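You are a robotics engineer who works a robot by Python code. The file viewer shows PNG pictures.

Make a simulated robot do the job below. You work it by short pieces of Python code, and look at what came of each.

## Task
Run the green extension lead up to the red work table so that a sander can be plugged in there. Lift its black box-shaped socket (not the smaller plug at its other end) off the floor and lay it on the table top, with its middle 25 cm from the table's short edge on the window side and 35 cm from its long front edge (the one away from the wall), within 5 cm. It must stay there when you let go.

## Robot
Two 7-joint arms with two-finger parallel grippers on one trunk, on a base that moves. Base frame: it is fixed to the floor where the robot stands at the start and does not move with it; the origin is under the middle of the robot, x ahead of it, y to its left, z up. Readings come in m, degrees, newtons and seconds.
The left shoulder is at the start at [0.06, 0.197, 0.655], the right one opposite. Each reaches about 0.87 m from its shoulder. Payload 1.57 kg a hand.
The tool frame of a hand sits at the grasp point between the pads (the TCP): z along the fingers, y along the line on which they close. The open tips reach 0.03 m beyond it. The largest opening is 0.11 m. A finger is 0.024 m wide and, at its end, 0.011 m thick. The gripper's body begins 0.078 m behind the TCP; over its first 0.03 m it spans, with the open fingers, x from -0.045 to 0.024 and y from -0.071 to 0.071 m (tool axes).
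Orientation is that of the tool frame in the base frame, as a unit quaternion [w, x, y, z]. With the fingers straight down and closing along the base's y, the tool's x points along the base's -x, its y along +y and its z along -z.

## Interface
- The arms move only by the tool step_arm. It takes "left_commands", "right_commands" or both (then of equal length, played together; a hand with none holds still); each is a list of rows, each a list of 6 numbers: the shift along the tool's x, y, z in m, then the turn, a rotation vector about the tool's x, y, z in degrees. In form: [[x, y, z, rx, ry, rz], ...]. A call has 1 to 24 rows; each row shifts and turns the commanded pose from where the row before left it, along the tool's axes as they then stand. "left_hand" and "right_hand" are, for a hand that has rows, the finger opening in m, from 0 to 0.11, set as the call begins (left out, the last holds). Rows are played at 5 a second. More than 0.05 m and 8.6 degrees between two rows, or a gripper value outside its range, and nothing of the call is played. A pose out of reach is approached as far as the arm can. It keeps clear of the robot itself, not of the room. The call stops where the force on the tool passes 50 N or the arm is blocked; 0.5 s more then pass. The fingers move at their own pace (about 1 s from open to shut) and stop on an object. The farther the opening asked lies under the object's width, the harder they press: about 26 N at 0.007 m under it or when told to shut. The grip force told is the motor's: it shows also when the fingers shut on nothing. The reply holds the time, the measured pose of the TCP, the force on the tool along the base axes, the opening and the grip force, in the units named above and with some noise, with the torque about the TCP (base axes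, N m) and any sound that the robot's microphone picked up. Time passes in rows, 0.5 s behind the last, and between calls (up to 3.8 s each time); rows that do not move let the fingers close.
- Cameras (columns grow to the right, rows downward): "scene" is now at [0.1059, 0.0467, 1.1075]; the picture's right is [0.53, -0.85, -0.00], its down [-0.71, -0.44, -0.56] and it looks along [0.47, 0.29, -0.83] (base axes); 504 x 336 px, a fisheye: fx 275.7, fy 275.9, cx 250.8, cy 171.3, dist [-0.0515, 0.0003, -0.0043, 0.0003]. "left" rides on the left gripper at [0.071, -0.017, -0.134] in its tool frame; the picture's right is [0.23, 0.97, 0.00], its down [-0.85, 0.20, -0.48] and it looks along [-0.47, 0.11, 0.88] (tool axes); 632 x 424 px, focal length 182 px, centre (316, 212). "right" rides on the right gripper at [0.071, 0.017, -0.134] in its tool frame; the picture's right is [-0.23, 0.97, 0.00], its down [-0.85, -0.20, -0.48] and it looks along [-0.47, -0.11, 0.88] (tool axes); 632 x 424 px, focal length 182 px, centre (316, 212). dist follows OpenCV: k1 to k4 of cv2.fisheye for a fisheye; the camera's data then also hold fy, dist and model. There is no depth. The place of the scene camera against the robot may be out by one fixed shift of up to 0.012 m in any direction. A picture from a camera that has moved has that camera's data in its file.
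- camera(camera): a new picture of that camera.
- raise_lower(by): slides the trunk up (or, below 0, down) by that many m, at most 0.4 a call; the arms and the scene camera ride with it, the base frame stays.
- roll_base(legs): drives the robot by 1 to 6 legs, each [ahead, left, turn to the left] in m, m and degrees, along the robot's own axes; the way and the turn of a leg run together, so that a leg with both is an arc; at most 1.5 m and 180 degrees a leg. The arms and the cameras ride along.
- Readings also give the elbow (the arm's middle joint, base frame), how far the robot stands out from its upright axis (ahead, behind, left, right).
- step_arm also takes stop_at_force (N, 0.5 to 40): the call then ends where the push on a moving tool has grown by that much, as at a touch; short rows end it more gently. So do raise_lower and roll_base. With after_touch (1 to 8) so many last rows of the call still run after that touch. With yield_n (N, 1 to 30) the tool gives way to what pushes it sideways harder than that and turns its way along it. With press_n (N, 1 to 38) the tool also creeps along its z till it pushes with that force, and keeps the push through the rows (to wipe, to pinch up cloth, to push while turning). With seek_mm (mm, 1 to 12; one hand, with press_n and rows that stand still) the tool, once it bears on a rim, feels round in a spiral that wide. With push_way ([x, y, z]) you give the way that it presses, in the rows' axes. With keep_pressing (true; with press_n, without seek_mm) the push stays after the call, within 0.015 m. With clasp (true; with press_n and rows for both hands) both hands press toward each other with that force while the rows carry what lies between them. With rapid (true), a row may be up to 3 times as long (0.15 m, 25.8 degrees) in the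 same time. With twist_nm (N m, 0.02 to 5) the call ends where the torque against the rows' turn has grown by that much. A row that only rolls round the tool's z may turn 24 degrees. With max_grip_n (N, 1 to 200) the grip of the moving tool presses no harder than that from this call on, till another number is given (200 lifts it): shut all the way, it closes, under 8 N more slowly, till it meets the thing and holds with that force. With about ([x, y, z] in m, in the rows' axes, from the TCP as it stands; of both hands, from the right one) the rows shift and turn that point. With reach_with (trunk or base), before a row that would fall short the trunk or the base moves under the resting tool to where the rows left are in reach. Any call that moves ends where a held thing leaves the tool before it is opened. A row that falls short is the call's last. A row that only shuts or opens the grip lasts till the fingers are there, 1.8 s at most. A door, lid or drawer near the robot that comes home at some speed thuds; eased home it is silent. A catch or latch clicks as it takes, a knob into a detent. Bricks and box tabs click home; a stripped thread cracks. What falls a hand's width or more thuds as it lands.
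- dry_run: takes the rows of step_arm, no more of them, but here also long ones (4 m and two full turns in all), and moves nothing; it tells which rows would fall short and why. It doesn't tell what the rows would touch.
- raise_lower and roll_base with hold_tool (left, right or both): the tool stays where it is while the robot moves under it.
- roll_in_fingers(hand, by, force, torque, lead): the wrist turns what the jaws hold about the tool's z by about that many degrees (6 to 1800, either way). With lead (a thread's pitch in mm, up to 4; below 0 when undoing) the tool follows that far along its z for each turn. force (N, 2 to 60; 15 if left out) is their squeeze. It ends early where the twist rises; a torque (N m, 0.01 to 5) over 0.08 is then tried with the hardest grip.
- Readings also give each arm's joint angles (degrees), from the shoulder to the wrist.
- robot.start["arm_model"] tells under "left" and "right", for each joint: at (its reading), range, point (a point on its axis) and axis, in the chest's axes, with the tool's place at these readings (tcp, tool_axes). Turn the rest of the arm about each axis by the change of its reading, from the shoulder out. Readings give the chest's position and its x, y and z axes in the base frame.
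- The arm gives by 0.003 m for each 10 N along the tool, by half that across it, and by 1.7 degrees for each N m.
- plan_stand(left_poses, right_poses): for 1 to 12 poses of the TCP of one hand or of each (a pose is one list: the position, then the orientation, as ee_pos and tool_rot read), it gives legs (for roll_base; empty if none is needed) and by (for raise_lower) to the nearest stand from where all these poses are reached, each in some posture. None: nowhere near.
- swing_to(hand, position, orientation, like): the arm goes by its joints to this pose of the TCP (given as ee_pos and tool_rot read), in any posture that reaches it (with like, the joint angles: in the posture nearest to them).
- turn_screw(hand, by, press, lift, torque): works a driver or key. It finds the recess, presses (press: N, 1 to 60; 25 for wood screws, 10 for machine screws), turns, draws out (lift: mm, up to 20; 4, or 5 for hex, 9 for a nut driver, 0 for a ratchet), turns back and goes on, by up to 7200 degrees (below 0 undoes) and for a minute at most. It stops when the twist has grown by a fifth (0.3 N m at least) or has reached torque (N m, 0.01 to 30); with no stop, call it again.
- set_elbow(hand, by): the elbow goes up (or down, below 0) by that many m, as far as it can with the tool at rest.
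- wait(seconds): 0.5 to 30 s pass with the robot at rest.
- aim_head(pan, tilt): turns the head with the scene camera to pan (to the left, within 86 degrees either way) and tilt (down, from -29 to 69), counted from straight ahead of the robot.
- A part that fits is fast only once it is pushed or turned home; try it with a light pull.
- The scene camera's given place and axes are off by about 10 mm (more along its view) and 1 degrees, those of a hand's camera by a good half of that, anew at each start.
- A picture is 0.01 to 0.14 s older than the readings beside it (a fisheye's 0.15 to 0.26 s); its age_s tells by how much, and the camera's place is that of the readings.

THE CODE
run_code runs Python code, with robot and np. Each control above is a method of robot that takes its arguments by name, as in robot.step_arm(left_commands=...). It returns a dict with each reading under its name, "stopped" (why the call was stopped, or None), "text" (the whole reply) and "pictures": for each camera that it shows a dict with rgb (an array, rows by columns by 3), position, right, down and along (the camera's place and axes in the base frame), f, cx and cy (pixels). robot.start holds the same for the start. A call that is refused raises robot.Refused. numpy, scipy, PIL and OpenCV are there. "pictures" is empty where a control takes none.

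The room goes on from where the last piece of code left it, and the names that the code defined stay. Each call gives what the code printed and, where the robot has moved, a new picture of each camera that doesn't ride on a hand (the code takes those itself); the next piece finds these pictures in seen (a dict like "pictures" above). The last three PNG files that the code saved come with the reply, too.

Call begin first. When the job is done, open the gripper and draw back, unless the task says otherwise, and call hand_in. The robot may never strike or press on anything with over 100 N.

Request:
begin()

```text
The code runs in /workdir/runs/start0.
t: 0.0
left_ee_pos: [0.4748, 0.3316, 0.2947]
left_tool_rot: [-0.001, 0.0, 1.0, -0.001]
left_force: [-1.0, 0.5, -0.3]
left_moment: [0.02, 0.05, -0.03]
left_finger_gap: 0.1099
left_grip_force: 0.1
left_joint angles: [17.1, 54.3, -0.8, 101.2, 1.6, 24.4, -19.1]
left_elbow: [0.3214, 0.2784, 0.8091]
right_ee_pos: [0.3722, -0.0785, 0.2971]
right_tool_rot: [-0.001, 0.0, 1.0, -0.001]
right_force: [0.0, -0.6, 0.2]
right_moment: [-0.02, -0.03, -0.04]
right_finger_gap: 0.11
right_grip_force: 0.2
right_joint angles: [-26.3, 47.1, -6.0, 124.5, 27.1, 9.5, -4.5]
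right_elbow: [0.285, -0.0863, 0.8403]
trunk travel left (down, up): [-0.15, 0.84]
robot x, y, heading: [-0.0038, -0.0018, 0.1]
stands out: [0.526, 0.329, 0.401, 0.3]
chest position: [0.0027, -0.0003, 0.6544]
chest axes: [[1.0, 0.0, -0.0024], [0.0, 1.0, -0.0012], [0.0024, 0.0012, 1.0]]
head pan, tilt: [31.8, 56.0]
at 0 s; pictures: scene
```

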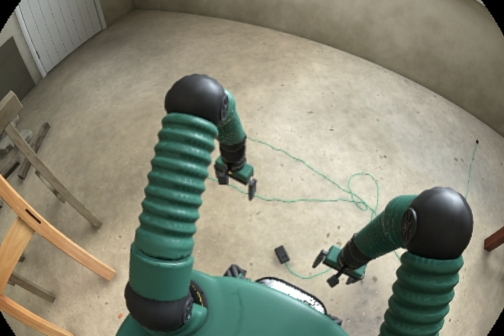

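```python
import numpy as np, cv2
from PIL import Image
print(robot.start.keys())
print({k:v for k,v in robot.start['pictures']['scene'].items() if k!='rgb'})
def save(p,name,s=2):
    im=Image.fromarray(p['rgb']); im=im.resize((im.width*s,im.height*s),Image.LANCZOS); im.save(name)
P={}
P['s0']=robot.start['pictures']['scene']
save(P['s0'],'s0.png',3)
for c in ['left','right']:
    r=robot.camera(camera=c); P[c+'0']=r['pictures'][c]; save(P[c+'0'],c+'0.png')
    print({k:v for k,v in P[c+'0'].items() if k!='rgb'})
print(robot.start['arm_model'])
```

```text
dict_keys(['stopped', 'text', 't', 'left_ee_pos', 'left_tool_rot', 'left_force', 'left_moment', 'left_finger_gap', 'left_grip_force', 'left_joint angles', 'left_elbow', 'right_ee_pos', 'right_tool_rot', 'right_force', 'right_moment', 'right_finger_gap', 'right_grip_force', 'right_joint angles', 'right_elbow', 'trunk travel left (down, up)', 'robot x, y, heading', 'stands out', 'chest position', 'chest axes', 'head pan, tilt', 'pictures', 'arm_model'])
{'position': array([0.1059, 0.0467, 1.1075]), 'right': array([ 5.268e-01, -8.500e-01, -3.000e-04]), 'down': array([-0.7062, -0.4375, -0.5566]), 'along': array([ 0.473 ,  0.2934, -0.8308]), 'f': 275.7, 'cx': 250.8, 'cy': 171.3, 'fy': 275.9, 'dist': array([-0.0515,  0.0003, -0.0043,  0.0003]), 'model': 'fisheye', 'age_s': 0.201}
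{'position': array([0.4035, 0.313 , 0.4301]), 'right': array([-0.2273,  0.9738, -0.0015]), 'down': array([0.856 , 0.2005, 0.4764]), 'along': array([ 0.4643,  0.107 , -0.8793]), 'f': 181.8, 'cx': 316.0, 'cy': 212.0, 'age_s': 0.112}
{'position': array([ 0.3008, -0.062 ,  0.4314]), 'right': array([ 2.269e-01,  9.739e-01, -1.000e-04]), 'down': array([ 0.8551, -0.1992,  0.4786]), 'along': array([ 0.4661, -0.1088, -0.878 ]), 'f': 181.8, 'cx': 316.0, 'cy': 212.0, 'age_s': 0.105}
{'left': {'at': [17.14, 54.26, -0.8, 101.22, 1.59, 24.45, -19.05], 'range': [[-129.0, 129.0], [-18.0, 155.0], [-147.0, 147.0], [2.0, 147.0], [-164.0, 164.0], [-115.0, 115.0], [-172.0, 172.0]], 'point': [[0.0586, 0.1965, -0.0987], [0.0584, 0.1964, 0.0013], [0.1305, 0.2187, 0.056], [0.3186, 0.2771, 0.1547], [0.3885, 0.3002, 0.0795], [0.4715, 0.3289, -0.1116], [0.4718, 0.329, -0.1816]], 'axis': [[-0.0024, -0.0012, 1.0], [-0.2948, 0.9556, 0.0004], [-0.7742, -0.2386, -0.5862], [-0.3025, 0.9531, 0.0117], [-0.3947, -0.1364, 0.9086], [-0.3265, 0.9452, 0.0], [-0.0038, -0.0014, 1.0]], 'slides': [False, False, False, False, False, False, False], 'tcp': [0.4724, 0.3293, -0.3546], 'tool_axes': [[-1.0, -0.0001, -0.0038], [-0.0001, 1.0, 0.0014], [0.0038, 0.0014, -1.0]]}, 'right': {'at': [-26.33, 47.08, -5.99, 124.52, 27.06, 9.51, -4.47], 'range': [[-129.0, 129.0], [-18.0, 155.0], [-147.0, 147.0], [2.0, 147.0], [-164.0, 164.0], [-115.0, 115.0], [-172.0, 172.0]], 'point': [[0.0586, -0.1978, -0.0991], [0.0584, -0.198, 0.0009], [0.1194, -0.1678, 0.0645], [0.285, -0.0899, 0.1872], [0.334, -0.0775, 0.095], [0.3695, -0.0802, -0.1124], [0.3698, -0.0801, -0.1824]], 'axis': [[0.0024, 0.0012, -1.0], [-0.4436, 0.8962, 0.0], [0.6547, 0.324, 0.6829], [-0.3772, 0.923, -0.0763], [0.1686, -0.0126, -0.9856], [0.0783, 0.9969, 0.0007], [0.0039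, 0.0004, -1.0]], 'slides': [False, False, False, False, False, False, False], 'tcp': [0.3704, -0.0801, -0.3554], 'tool_axes': [[-1.0, 0.0002, -0.0039], [0.0002, 1.0, 0.0004], [0.0039, 0.0004, -1.0]]}}
at 0 s; pictures: s0.png, left0.png, right0.png
```

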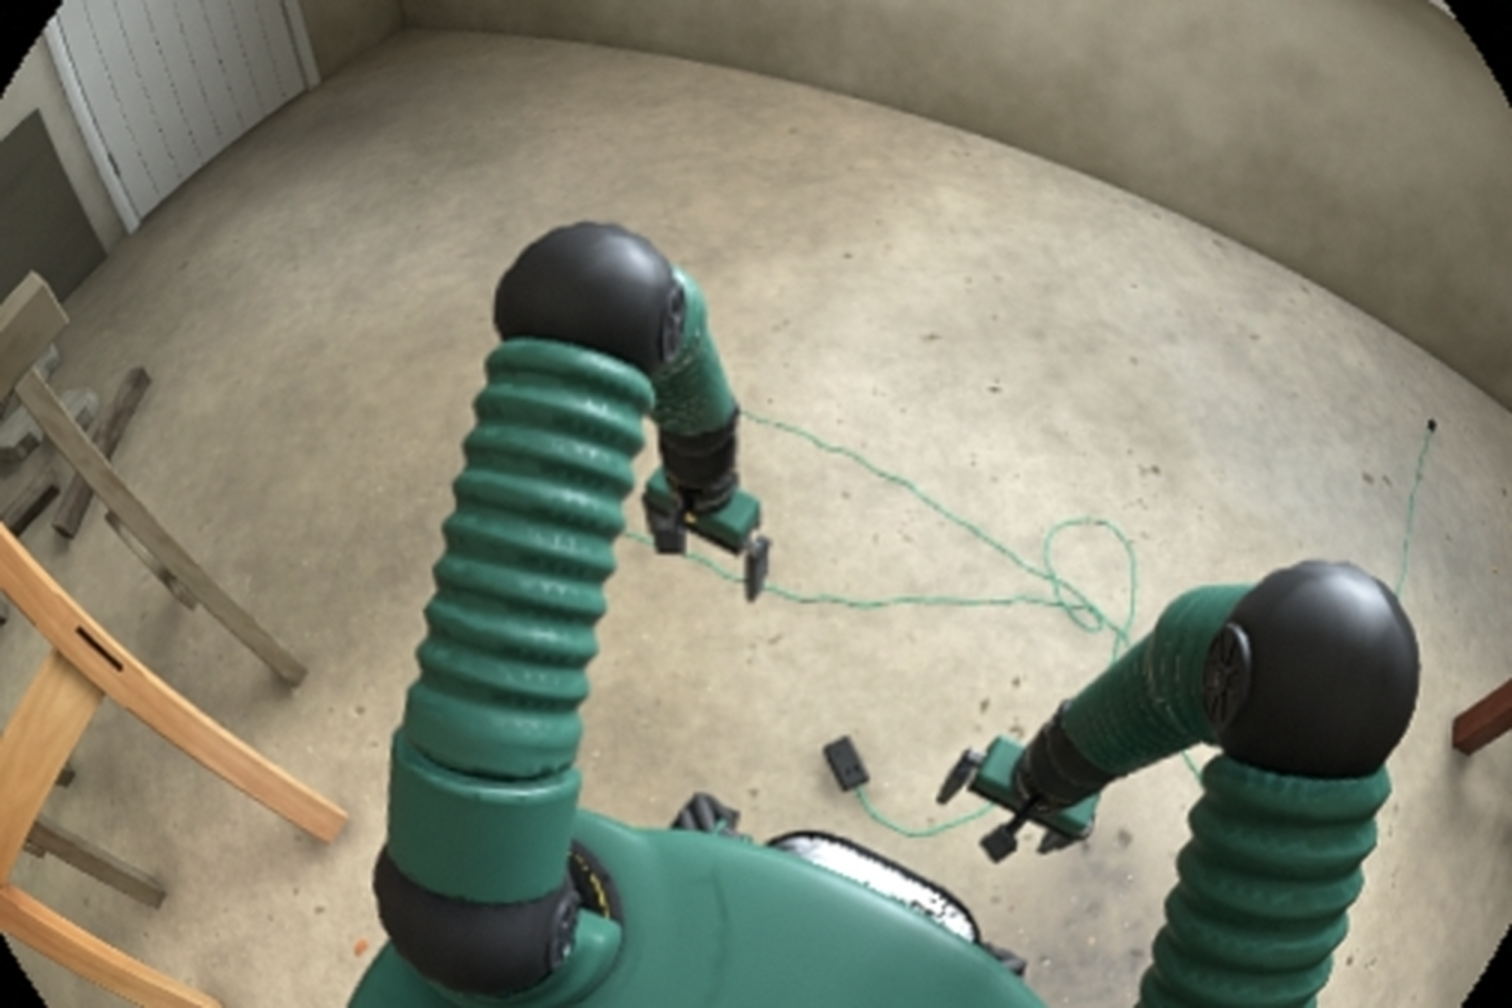

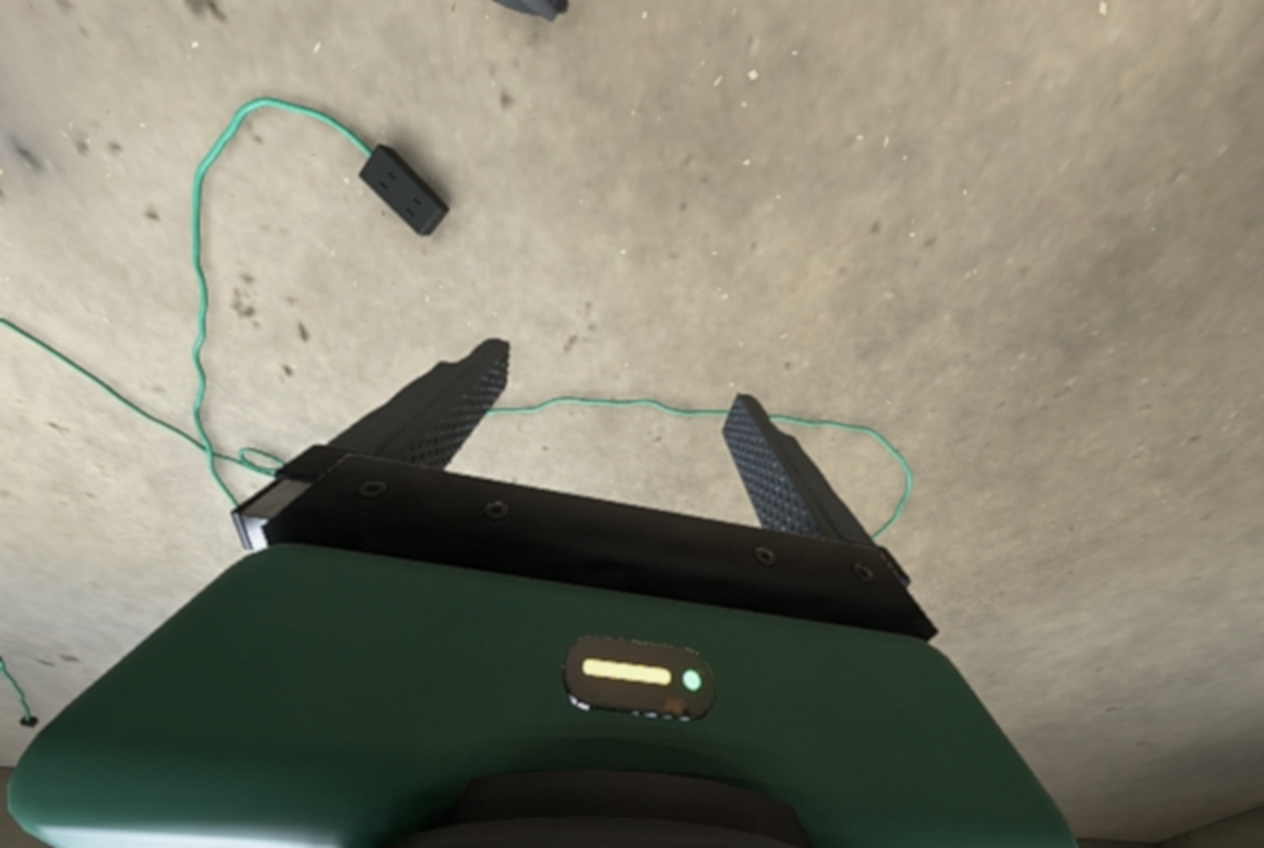

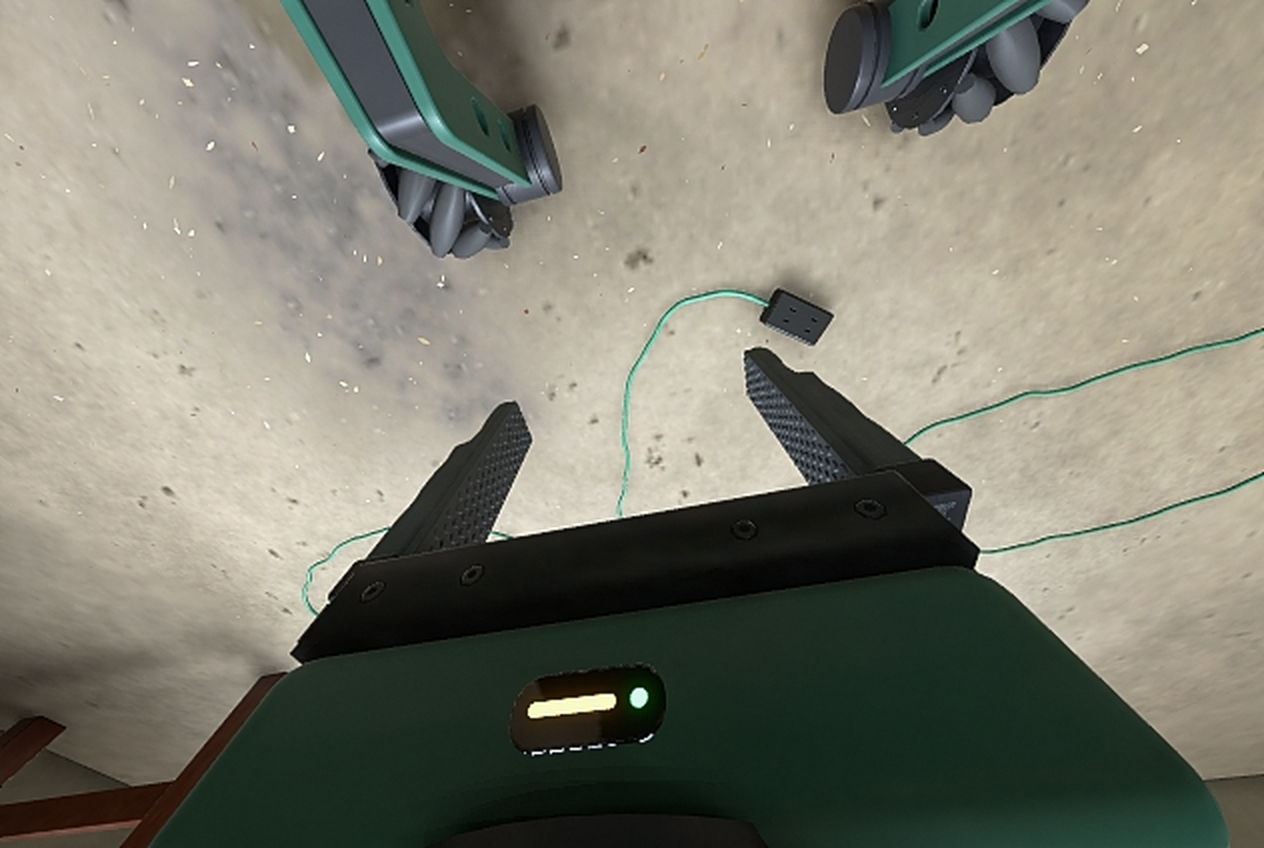

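```python
def look(pan,tilt,name,s=3):
    r=robot.aim_head(pan=pan,tilt=tilt)
    p=robot.camera(camera='scene')['pictures']['scene']
    P[name]=p; save(p,name+'.png',s); print(name,p['position'],p['along'])
    return p
look(0,40,'a1'); look(-45,25,'a2'); look(-85,25,'a3')
```

```text
a1 [0.1386 0.0013 1.1347] [ 7.655e-01 -7.000e-04 -6.435e-01]
a2 [ 0.1154 -0.0811  1.1639] [ 0.6404 -0.6407 -0.4235]
a3 [ 0.0431 -0.115   1.1642] [ 0.0789 -0.9032 -0.4219]
at 4 s; pictures: scene, a1.png, a2.png, a3.png
```

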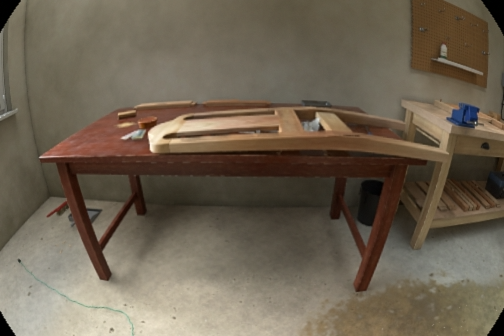

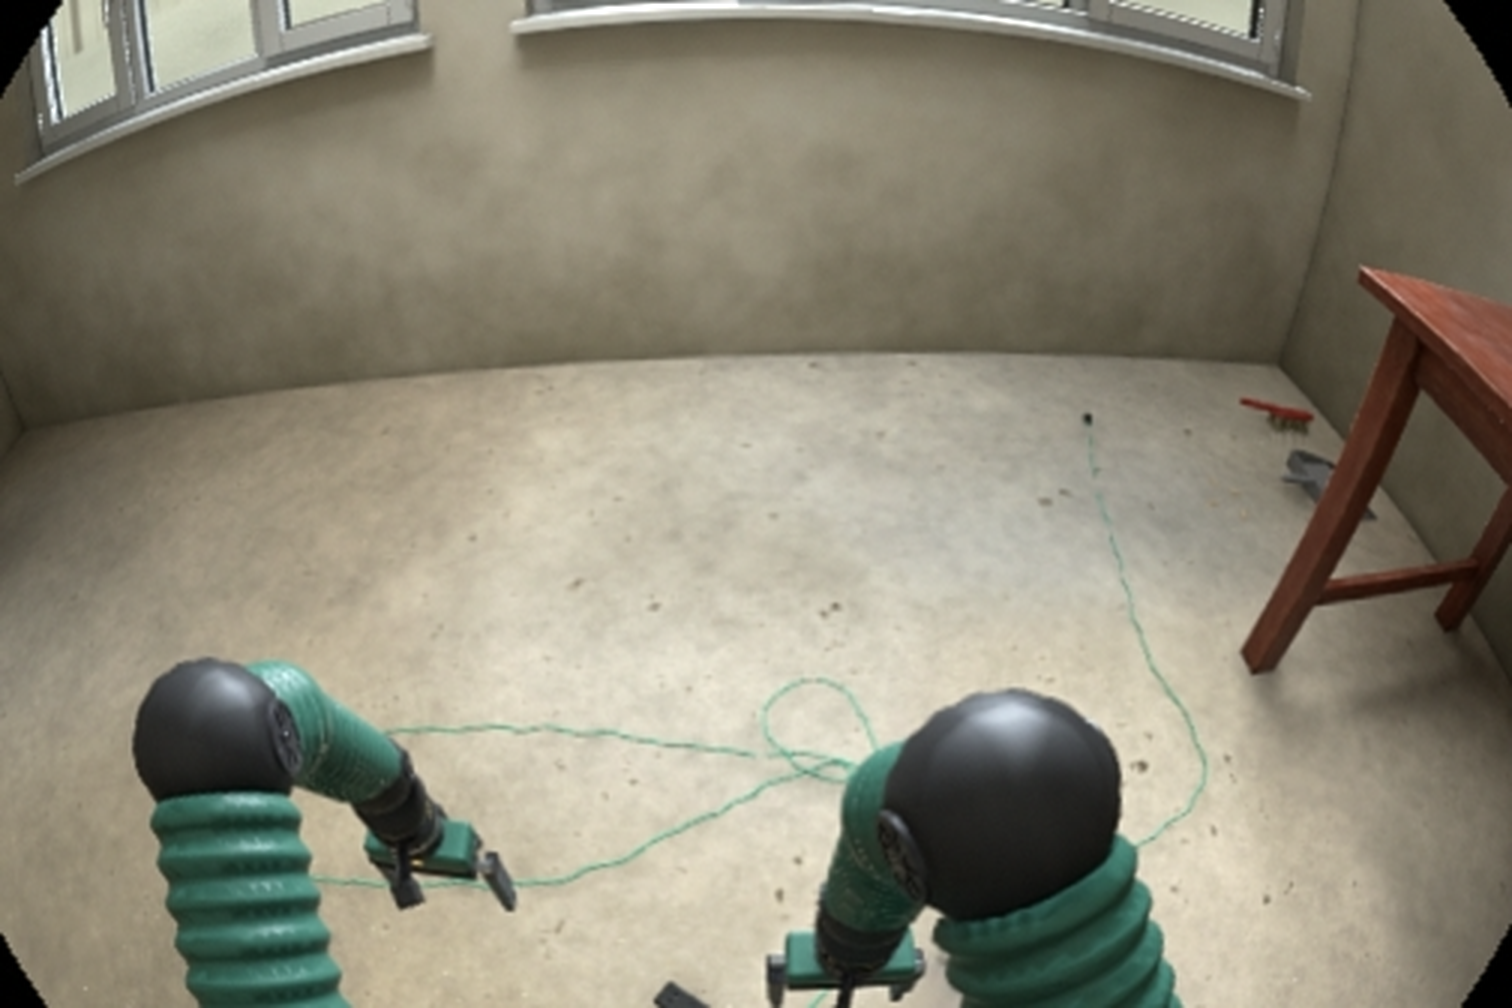

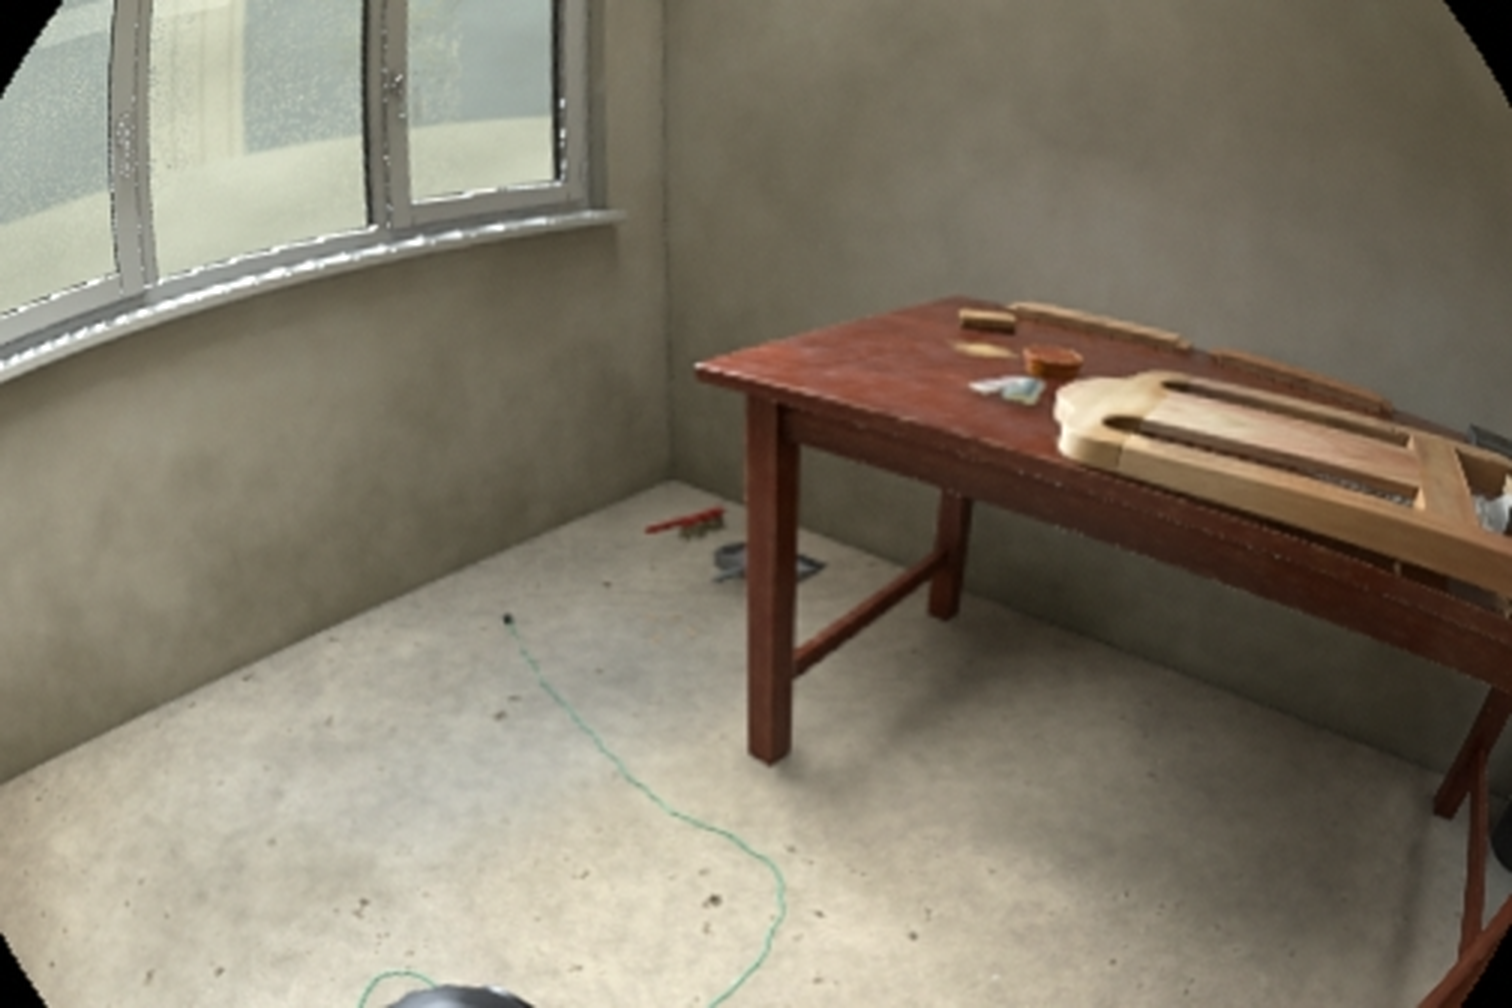

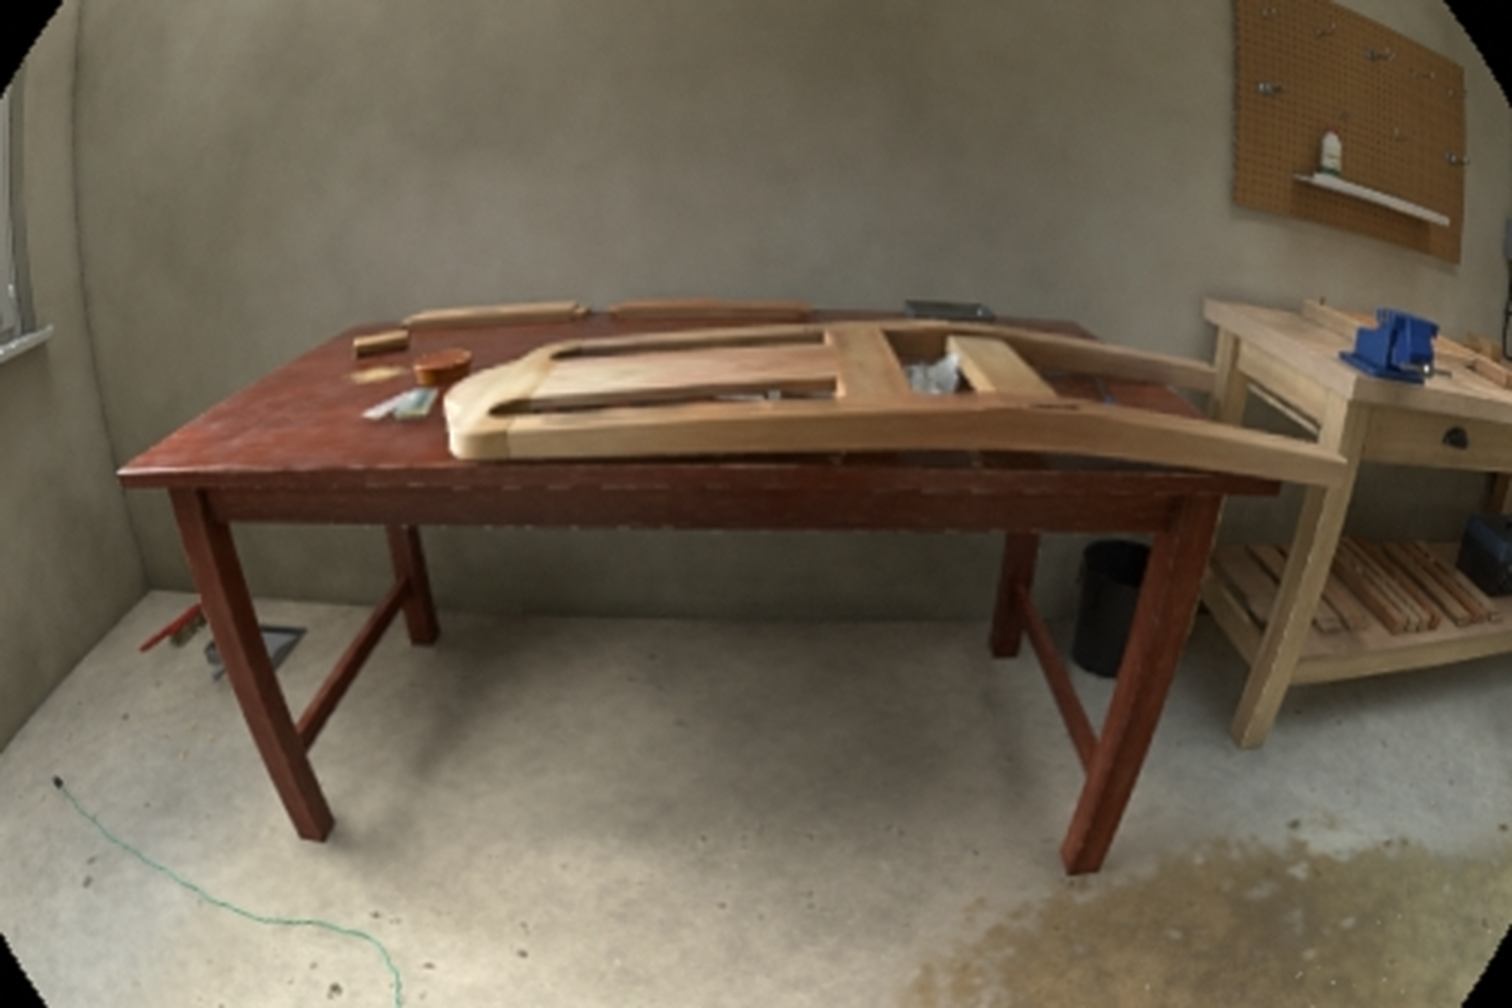

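```python
from scipy.spatial.transform import Rotation as R
def ray(p,u,v):
    if p.get('model')=='fisheye':
        x=(u-p['cx'])/p['f']; y=(v-p['cy'])/p['fy']; rd=np.hypot(x,y); th=rd; k=p['dist']
        for i in range(20):
            t2=th*th; f=th*(1+k[0]*t2+k[1]*t2**2+k[2]*t2**3+k[3]*t2**4)-rd
            df=1+3*k[0]*t2+5*k[1]*t2**2+7*k[2]*t2**3+9*k[3]*t2**4
            th-=f/df
        d=np.array([np.sin(th)*x/max(rd,1e-9),np.sin(th)*y/max(rd,1e-9),np.cos(th)])
    else:
        d=np.array([(u-p['cx'])/p['f'],(v-p['cy'])/p['f'],1.0])
    w=d[0]*p['right']+d[1]*p['down']+d[2]*p['along']
    return w/np.linalg.norm(w)
def proj(p,X):
    X=np.asarray(X,float); D=X-p['position']
    x=D@p['right']; y=D@p['down']; z=D@p['along']
    if p.get('model')=='fisheye':
        r=np.hypot(x,y); th=np.arctan2(r,z); k=p['dist']; t2=th*th
        rd=th*(1+k[0]*t2+k[1]*t2**2+k[2]*t2**3+k[3]*t2**4)
        r=np.maximum(r,1e-9)
        u=p['cx']+p['f']*rd*x/r; v=p['cy']+p['fy']*rd*y/r
        bad=th>1.3
    else:
        u=p['cx']+p['f']*x/z; v=p['cy']+p['f']*y/z; bad=z<0.01
    return np.where(bad,-1e4,u),np.where(bad,-1e4,v)
def hit(p,u,v,z=0,s=1):
    if s!=1: u=(u+.5)/s-.5; v=(v+.5)/s-.5
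    d=ray(p,u,v); t=(z-p['position'][2])/d[2]; return p['position']+t*d
def tri(obs):
    A=np.zeros((3,3)); b=np.zeros(3); L=[]
    for p,u,v,s in obs:
        d=ray(p,(u+.5)/s-.5,(v+.5)/s-.5); M=np.eye(3)-np.outer(d,d); A+=M; b+=M@p['position']; L.append((M,p['position']))
    X=np.linalg.solve(A,b); return X,[round(float(np.linalg.norm(M@(X-o))),4) for M,o in L]
def ortho(p,xr,yr,z,res=0.003,grid=0.1,name=None):
    # up = +x, left = +y
    xs=np.arange(xr[1],xr[0],-res); ys=np.arange(yr[1],yr[0],-res)
    X,Y=np.meshgrid(xs,ys,indexing='ij'); G=np.stack([X,Y,np.full_like(X,z)],-1)
    u,v=proj(p,G)
    im=cv2.remap(np.ascontiguousarray(p['rgb']),u.astype(np.float32),v.astype(np.float32),cv2.INTER_CUBIC)
    if grid:
        ov=im.copy()
        for x in np.arange(np.ceil(xr[0]/grid),xr[1]/grid)*grid:
            r=int(round((xr[1]-x)/res)); cv2.line(ov,(0,r),(im.shape[1],r),(255,255,0),1); cv2.putText(im,'%.2f'%x,(0,r-2),0,0.4,(0,255,255),1);cv2.putText(ov,'%.2f'%x,(0,r-2),0,0.4,(0,255,255),1)
        for y in np.arange(np.ceil(yr[0]/grid),yr[1]/grid)*grid:
            c=int(round((yr[1]-y)/res)); cv2.line(ov,(c,0),(c,im.shape[0]),(255,255,0),1); cv2.putText(im,'%.2f'%y,(c+2,12),0,0.4,(0,255,255),1);cv2.putText(ov,'%.2f'%y,(c+2,12),0,0.4,(0,255,255),1)
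        im=cv2.addWeighted(im,0.75,ov,0.25,0)
    if name: Image.fromarray(im).save(name)
    return im
np.set_printoptions(precision=4,suppress=True)
print('socket',hit(P['s0'],845,763,0.025,3),hit(P['left0'],402,190,0.025,2),hit(P['right0'],797,317,0.025,2))
print(tri([(P['s0'],845,763,3),(P['left0'],402,190,2),(P['right0'],797,317,2)]))
print('leg', hit(P['a2'],770,765,0,3),hit(P['a3'],322,840,0,3),hit(P['a1'],1258,673,0,3))
print('leg far', hit(P['a3'],1085,873,0,3),'back',hit(P['a3'],422,645,0,3),hit(P['a3'],1003,657,0,3))
print('corner',tri([(P['a2'],697,366,3),(P['a3'],118,472,3),(P['a1'],1360,267,3)]))
print('plug',hit(P['a2'],507,620,0,3))
for z in [.76,.8,.85,.9]:
    print(z,hit(P['a2'],697,366,z,3),hit(P['a3'],118,472,z,3),hit(P['a3'],1278,482,z,3),hit(P['a2'],957,296,z,3))
ortho(P['a1'],(0,2.4),(-1.6,1.4),0,0.003,0.2,'o1.png');ortho(P['s0'],(-0.4,2.0),(-1.4,1.6),0,0.003,0.2,'o2.png');
p=look(-20,55,'a4');ortho(P['a4'],(-0.4,2.0),(-1.6,1.4),0,0.003,0.2,'o3.png');
```

```text
socket [0.4435 0.1101 0.025 ] [0.4227 0.0944 0.025 ] [0.4267 0.0937 0.025 ]
(array([0.4292, 0.1002, 0.033 ]), [0.0145, 0.007, 0.0097])
leg [ 0.9896 -1.0062  0.    ] [ 0.9816 -0.9981  0.    ] [ 0.9962 -1.0144  0.    ]
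leg far [-0.495  -1.0882  0.    ] back [ 1.0579 -1.7177  0.    ] [-0.4422 -1.819   0.    ]
corner (array([ 1.0624, -0.8982,  0.8334]), [0.0045, 0.0054, 0.0039])
plug [ 1.8689 -0.8969  0.    ]
0.76 [ 1.279  -1.0912  0.76  ] [ 1.2694 -1.0553  0.76  ] [-0.6804 -1.1767  0.76  ] [ 1.3982 -2.2317  0.76  ]
0.8 [ 1.1638 -0.9911  0.8   ] [ 1.148  -0.9623  0.8   ] [-0.6088 -1.0716  0.8   ] [ 1.2712 -2.0187  0.8   ]
0.85 [ 1.0197 -0.8661  0.85  ] [ 0.9963 -0.846   0.85  ] [-0.5193 -0.9403  0.85  ] [ 1.1124 -1.7525  0.85  ]
0.9 [ 0.8757 -0.7411  0.9   ] [ 0.8446 -0.7296  0.9   ] [-0.4298 -0.8089  0.9   ] [ 0.9536 -1.4862  0.9   ]
a4 [ 0.115  -0.0288  1.1092] [ 0.5372 -0.1973 -0.82  ]
at 6 s; pictures: scene, o2.png, a4.png, o3.png
```

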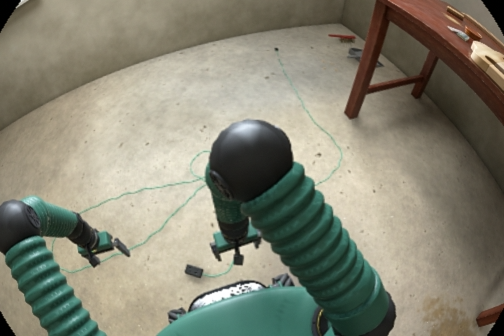

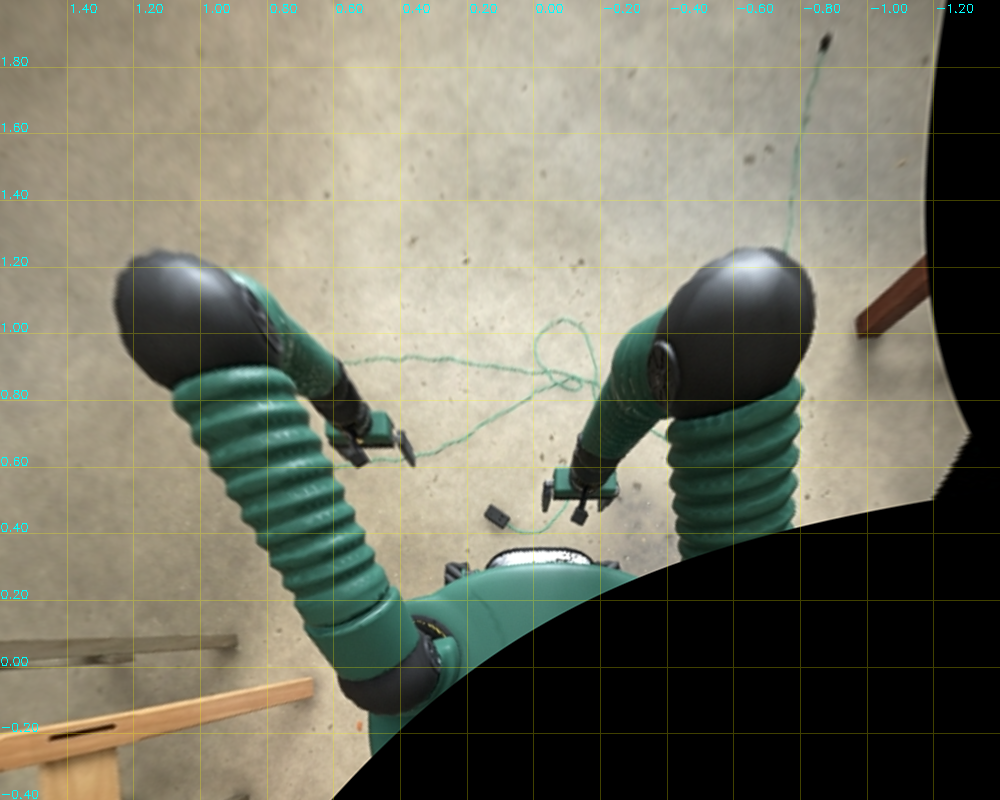

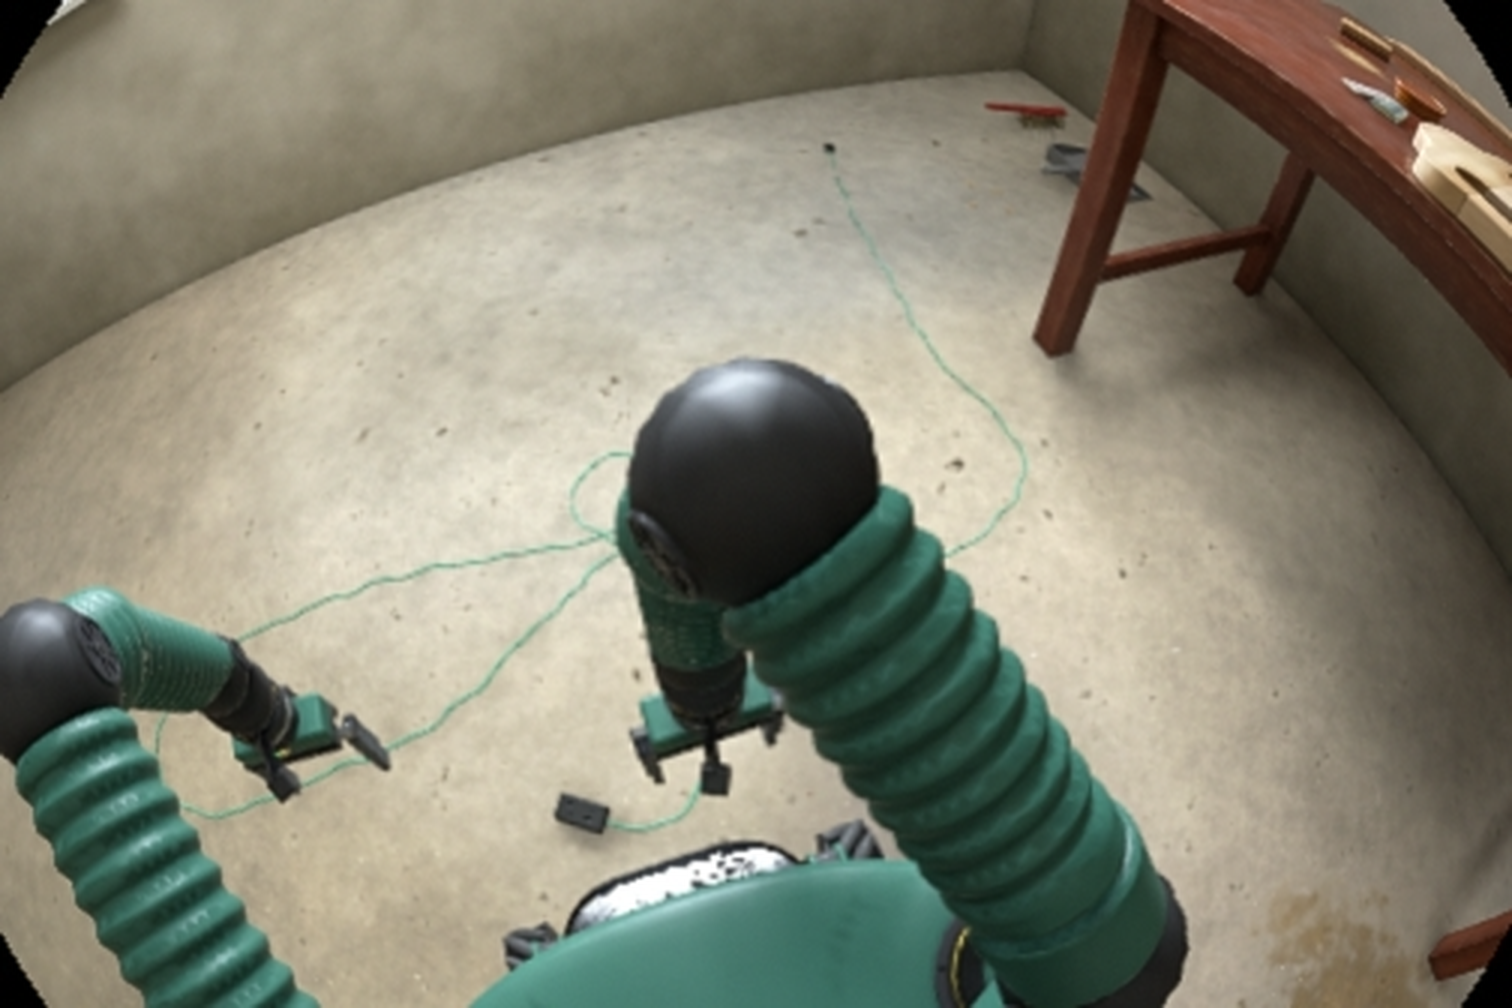

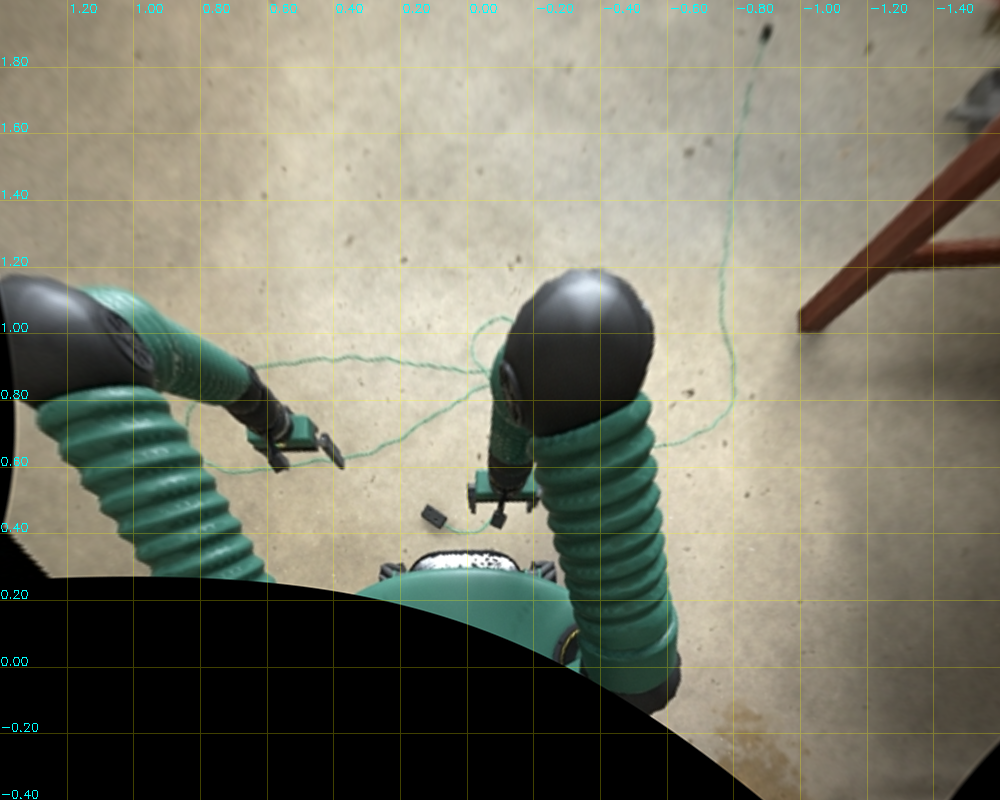

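```python
def q2R(q): return R.from_quat([q[1],q[2],q[3],q[0]])
def R2q(r): x,y,z,w=r.as_quat(); return [float(w),float(x),float(y),float(z)]
def ori(yaw,tilt):
    # fingers down, then tilted forward by tilt toward direction yaw (deg)
    return R.from_euler('z',yaw,degrees=True)*R.from_euler('y',-tilt,degrees=True)*q2R([0,0,1,0])
S={}
def upd(r):
    for k,v in r.items():
        if k not in('pictures','text'): S[k]=v
    return r
def state():
    return upd(robot.wait(seconds=0.5))
def rows_to(hand,pos,rot=None,step=0.03,ang=6,start=None):
    p0=np.array(S[hand+'_ee_pos']) if start is None else np.array(start[0]); r0=q2R(S[hand+'_tool_rot']) if start is None else start[1]
    if rot is None: rot=r0
    pos=np.array(pos,float); dv=(r0.inv()*rot).as_rotvec()
    n=int(max(1,np.ceil(np.linalg.norm(pos-p0)/step),np.ceil(np.degrees(np.linalg.norm(dv))/ang)))
    rows=[]
    for i in range(n):
        ri=r0*R.from_rotvec(dv*i/n)
        rows.append([float(x) for x in list(ri.inv().apply((pos-p0)/n))+list(np.degrees(dv/n))])
    return rows
def brief(h):
    print(h,'pos',S[h+'_ee_pos'],'rot',S[h+'_tool_rot'],'F',S[h+'_force'],'gap',S[h+'_finger_gap'],'grip',S[h+'_grip_force'],'\n  q',S[h+'_joint angles'],'elbow',S[h+'_elbow'],'stopped',S['stopped'])
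def move(hand,pos,rot=None,step=0.03,ang=6,**kw):
    rows=rows_to(hand,pos,rot,step,ang)
    for i in range(0,len(rows),24):
        r=upd(robot.step_arm(**{hand+'_commands':rows[i:i+24]},**kw))
        if r['stopped']: print(r['text']); break
    brief(hand); return r
def dry(hand,pos,rot=None):
    rows=rows_to(hand,pos,rot,0.1,15)
    r=robot.dry_run(**{hand+'_commands':rows}); print(r['text']); return r
def cam(c,name,s=2):
    p=robot.camera(camera=c)['pictures'][c]; P[name]=p; save(p,name+'.png',s); return p
state()
print('wheels', hit(P['right0'],455,257,0.05,2),hit(P['right0'],375,160,0.05,2),hit(P['right0'],930,135,0.05,2),hit(P['right0'],1085,10,0.05,2))
dry('right',[0.68,-0.2,0.3],ori(0,30))
```

```text
wheels [ 0.2874 -0.233   0.05  ] [ 0.2023 -0.2653  0.05  ] [0.292  0.1945 0.05  ] [0.2402 0.2944 0.05  ]
every row is in reach
at 7 s; pictures: scene
```

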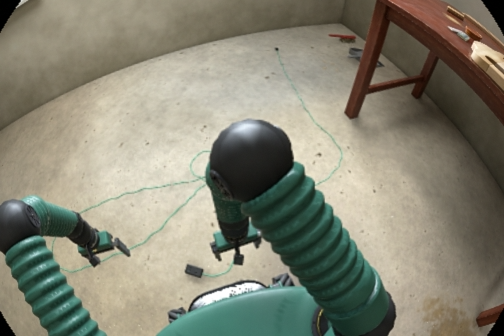

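```python
move('right',[0.74,-0.15,0.28],ori(0,35))
p=cam('right','r1')
ortho(p,(0.3,1.3),(-0.9,0.5),0.003,0.0012,0.1,'o1.png');
```

```text
right pos [0.7381, -0.1535, 0.2779] rot [0.299, 0.001, 0.954, 0.002] F [-0.3, -0.7, -0.9] gap 0.11 grip 0.0 
  q [-8.5, 77.1, -7.3, 62.4, 19.9, 6.3, -10.0] elbow [0.3656, -0.1553, 0.6898] stopped None
at 10 s; pictures: scene, r1.png, o1.png
```

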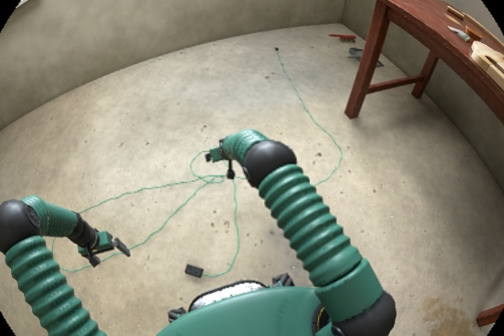

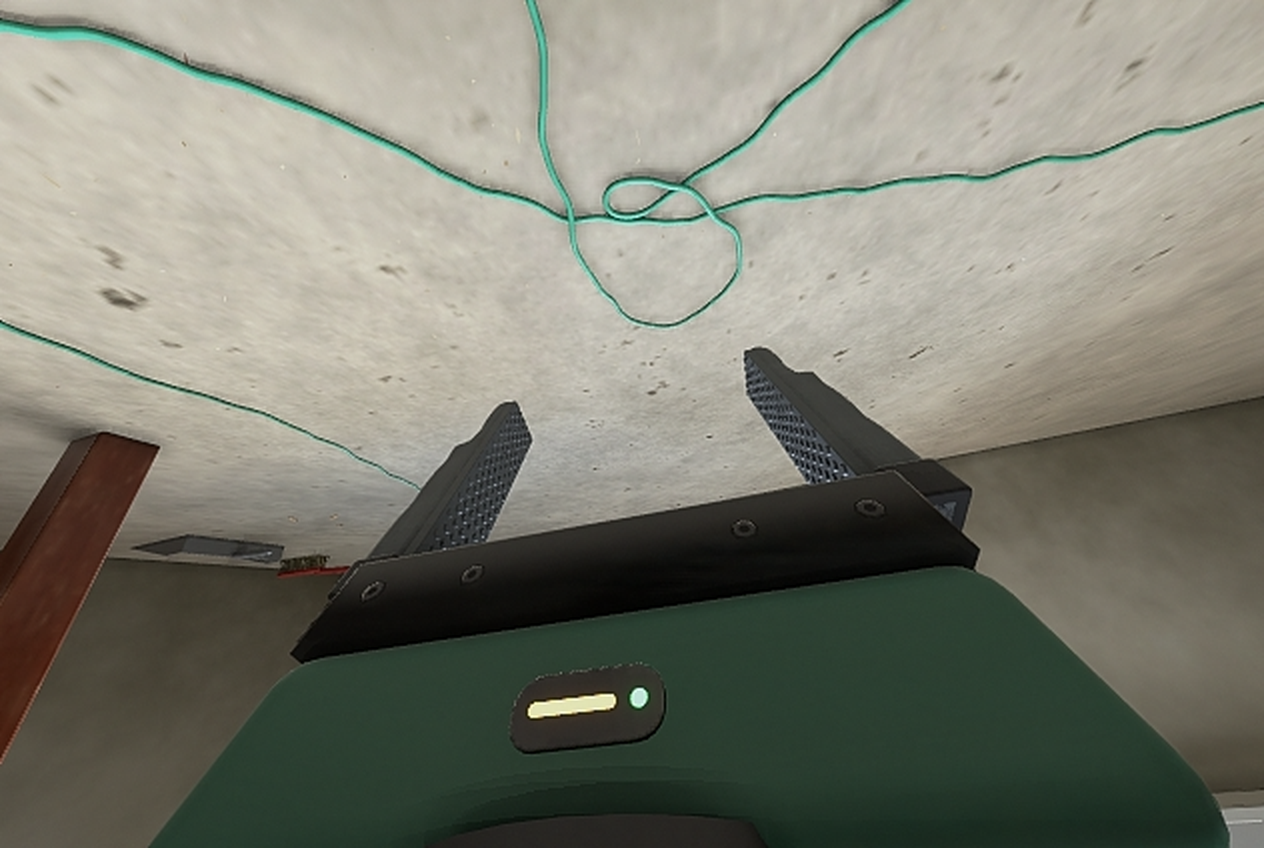

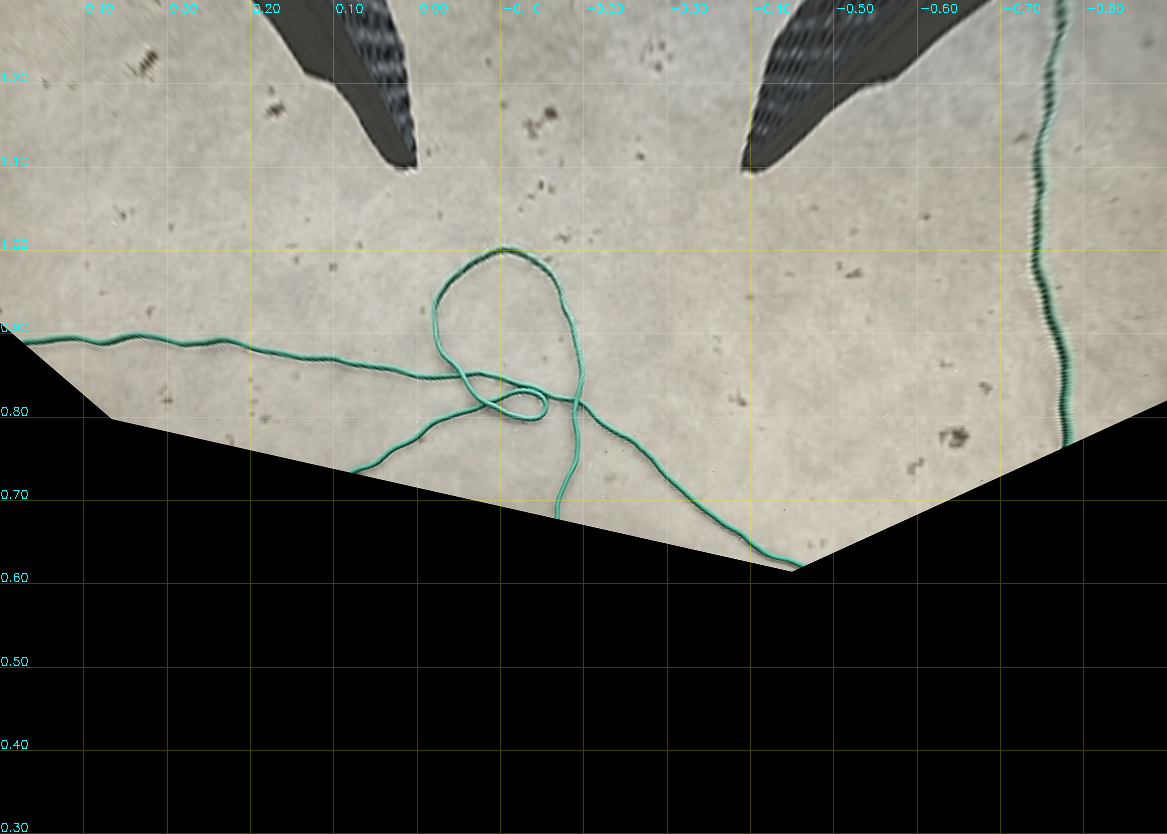

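```python
def crop(p,u0,v0,u1,v1,s,name):
    im=Image.fromarray(p['rgb']).crop((u0,v0,u1,v1)); im.resize((im.width*s,im.height*s),Image.BICUBIC).save(name)
crop(P['r1'],255,65,395,170,9,'c1.png')
crop(P['right0'],360,125,440,190,12,'c2.png')
ortho(P['right0'],(0.33,0.53),(-0.02,0.2),0.022,0.00025,0.02,'o1.png');
print('leg from right cam',hit(P['r1'],105,433,0,2),hit(P['r1'],158,447,0,2),hit(P['r1'],72,437,0,2))
```

```text
leg from right cam [ 0.9478 -0.9784  0.    ] [ 1.0062 -0.9755  0.    ] [ 0.9397 -1.025   0.    ]
at 10 s; pictures: c1.png, c2.png, o1.png
```

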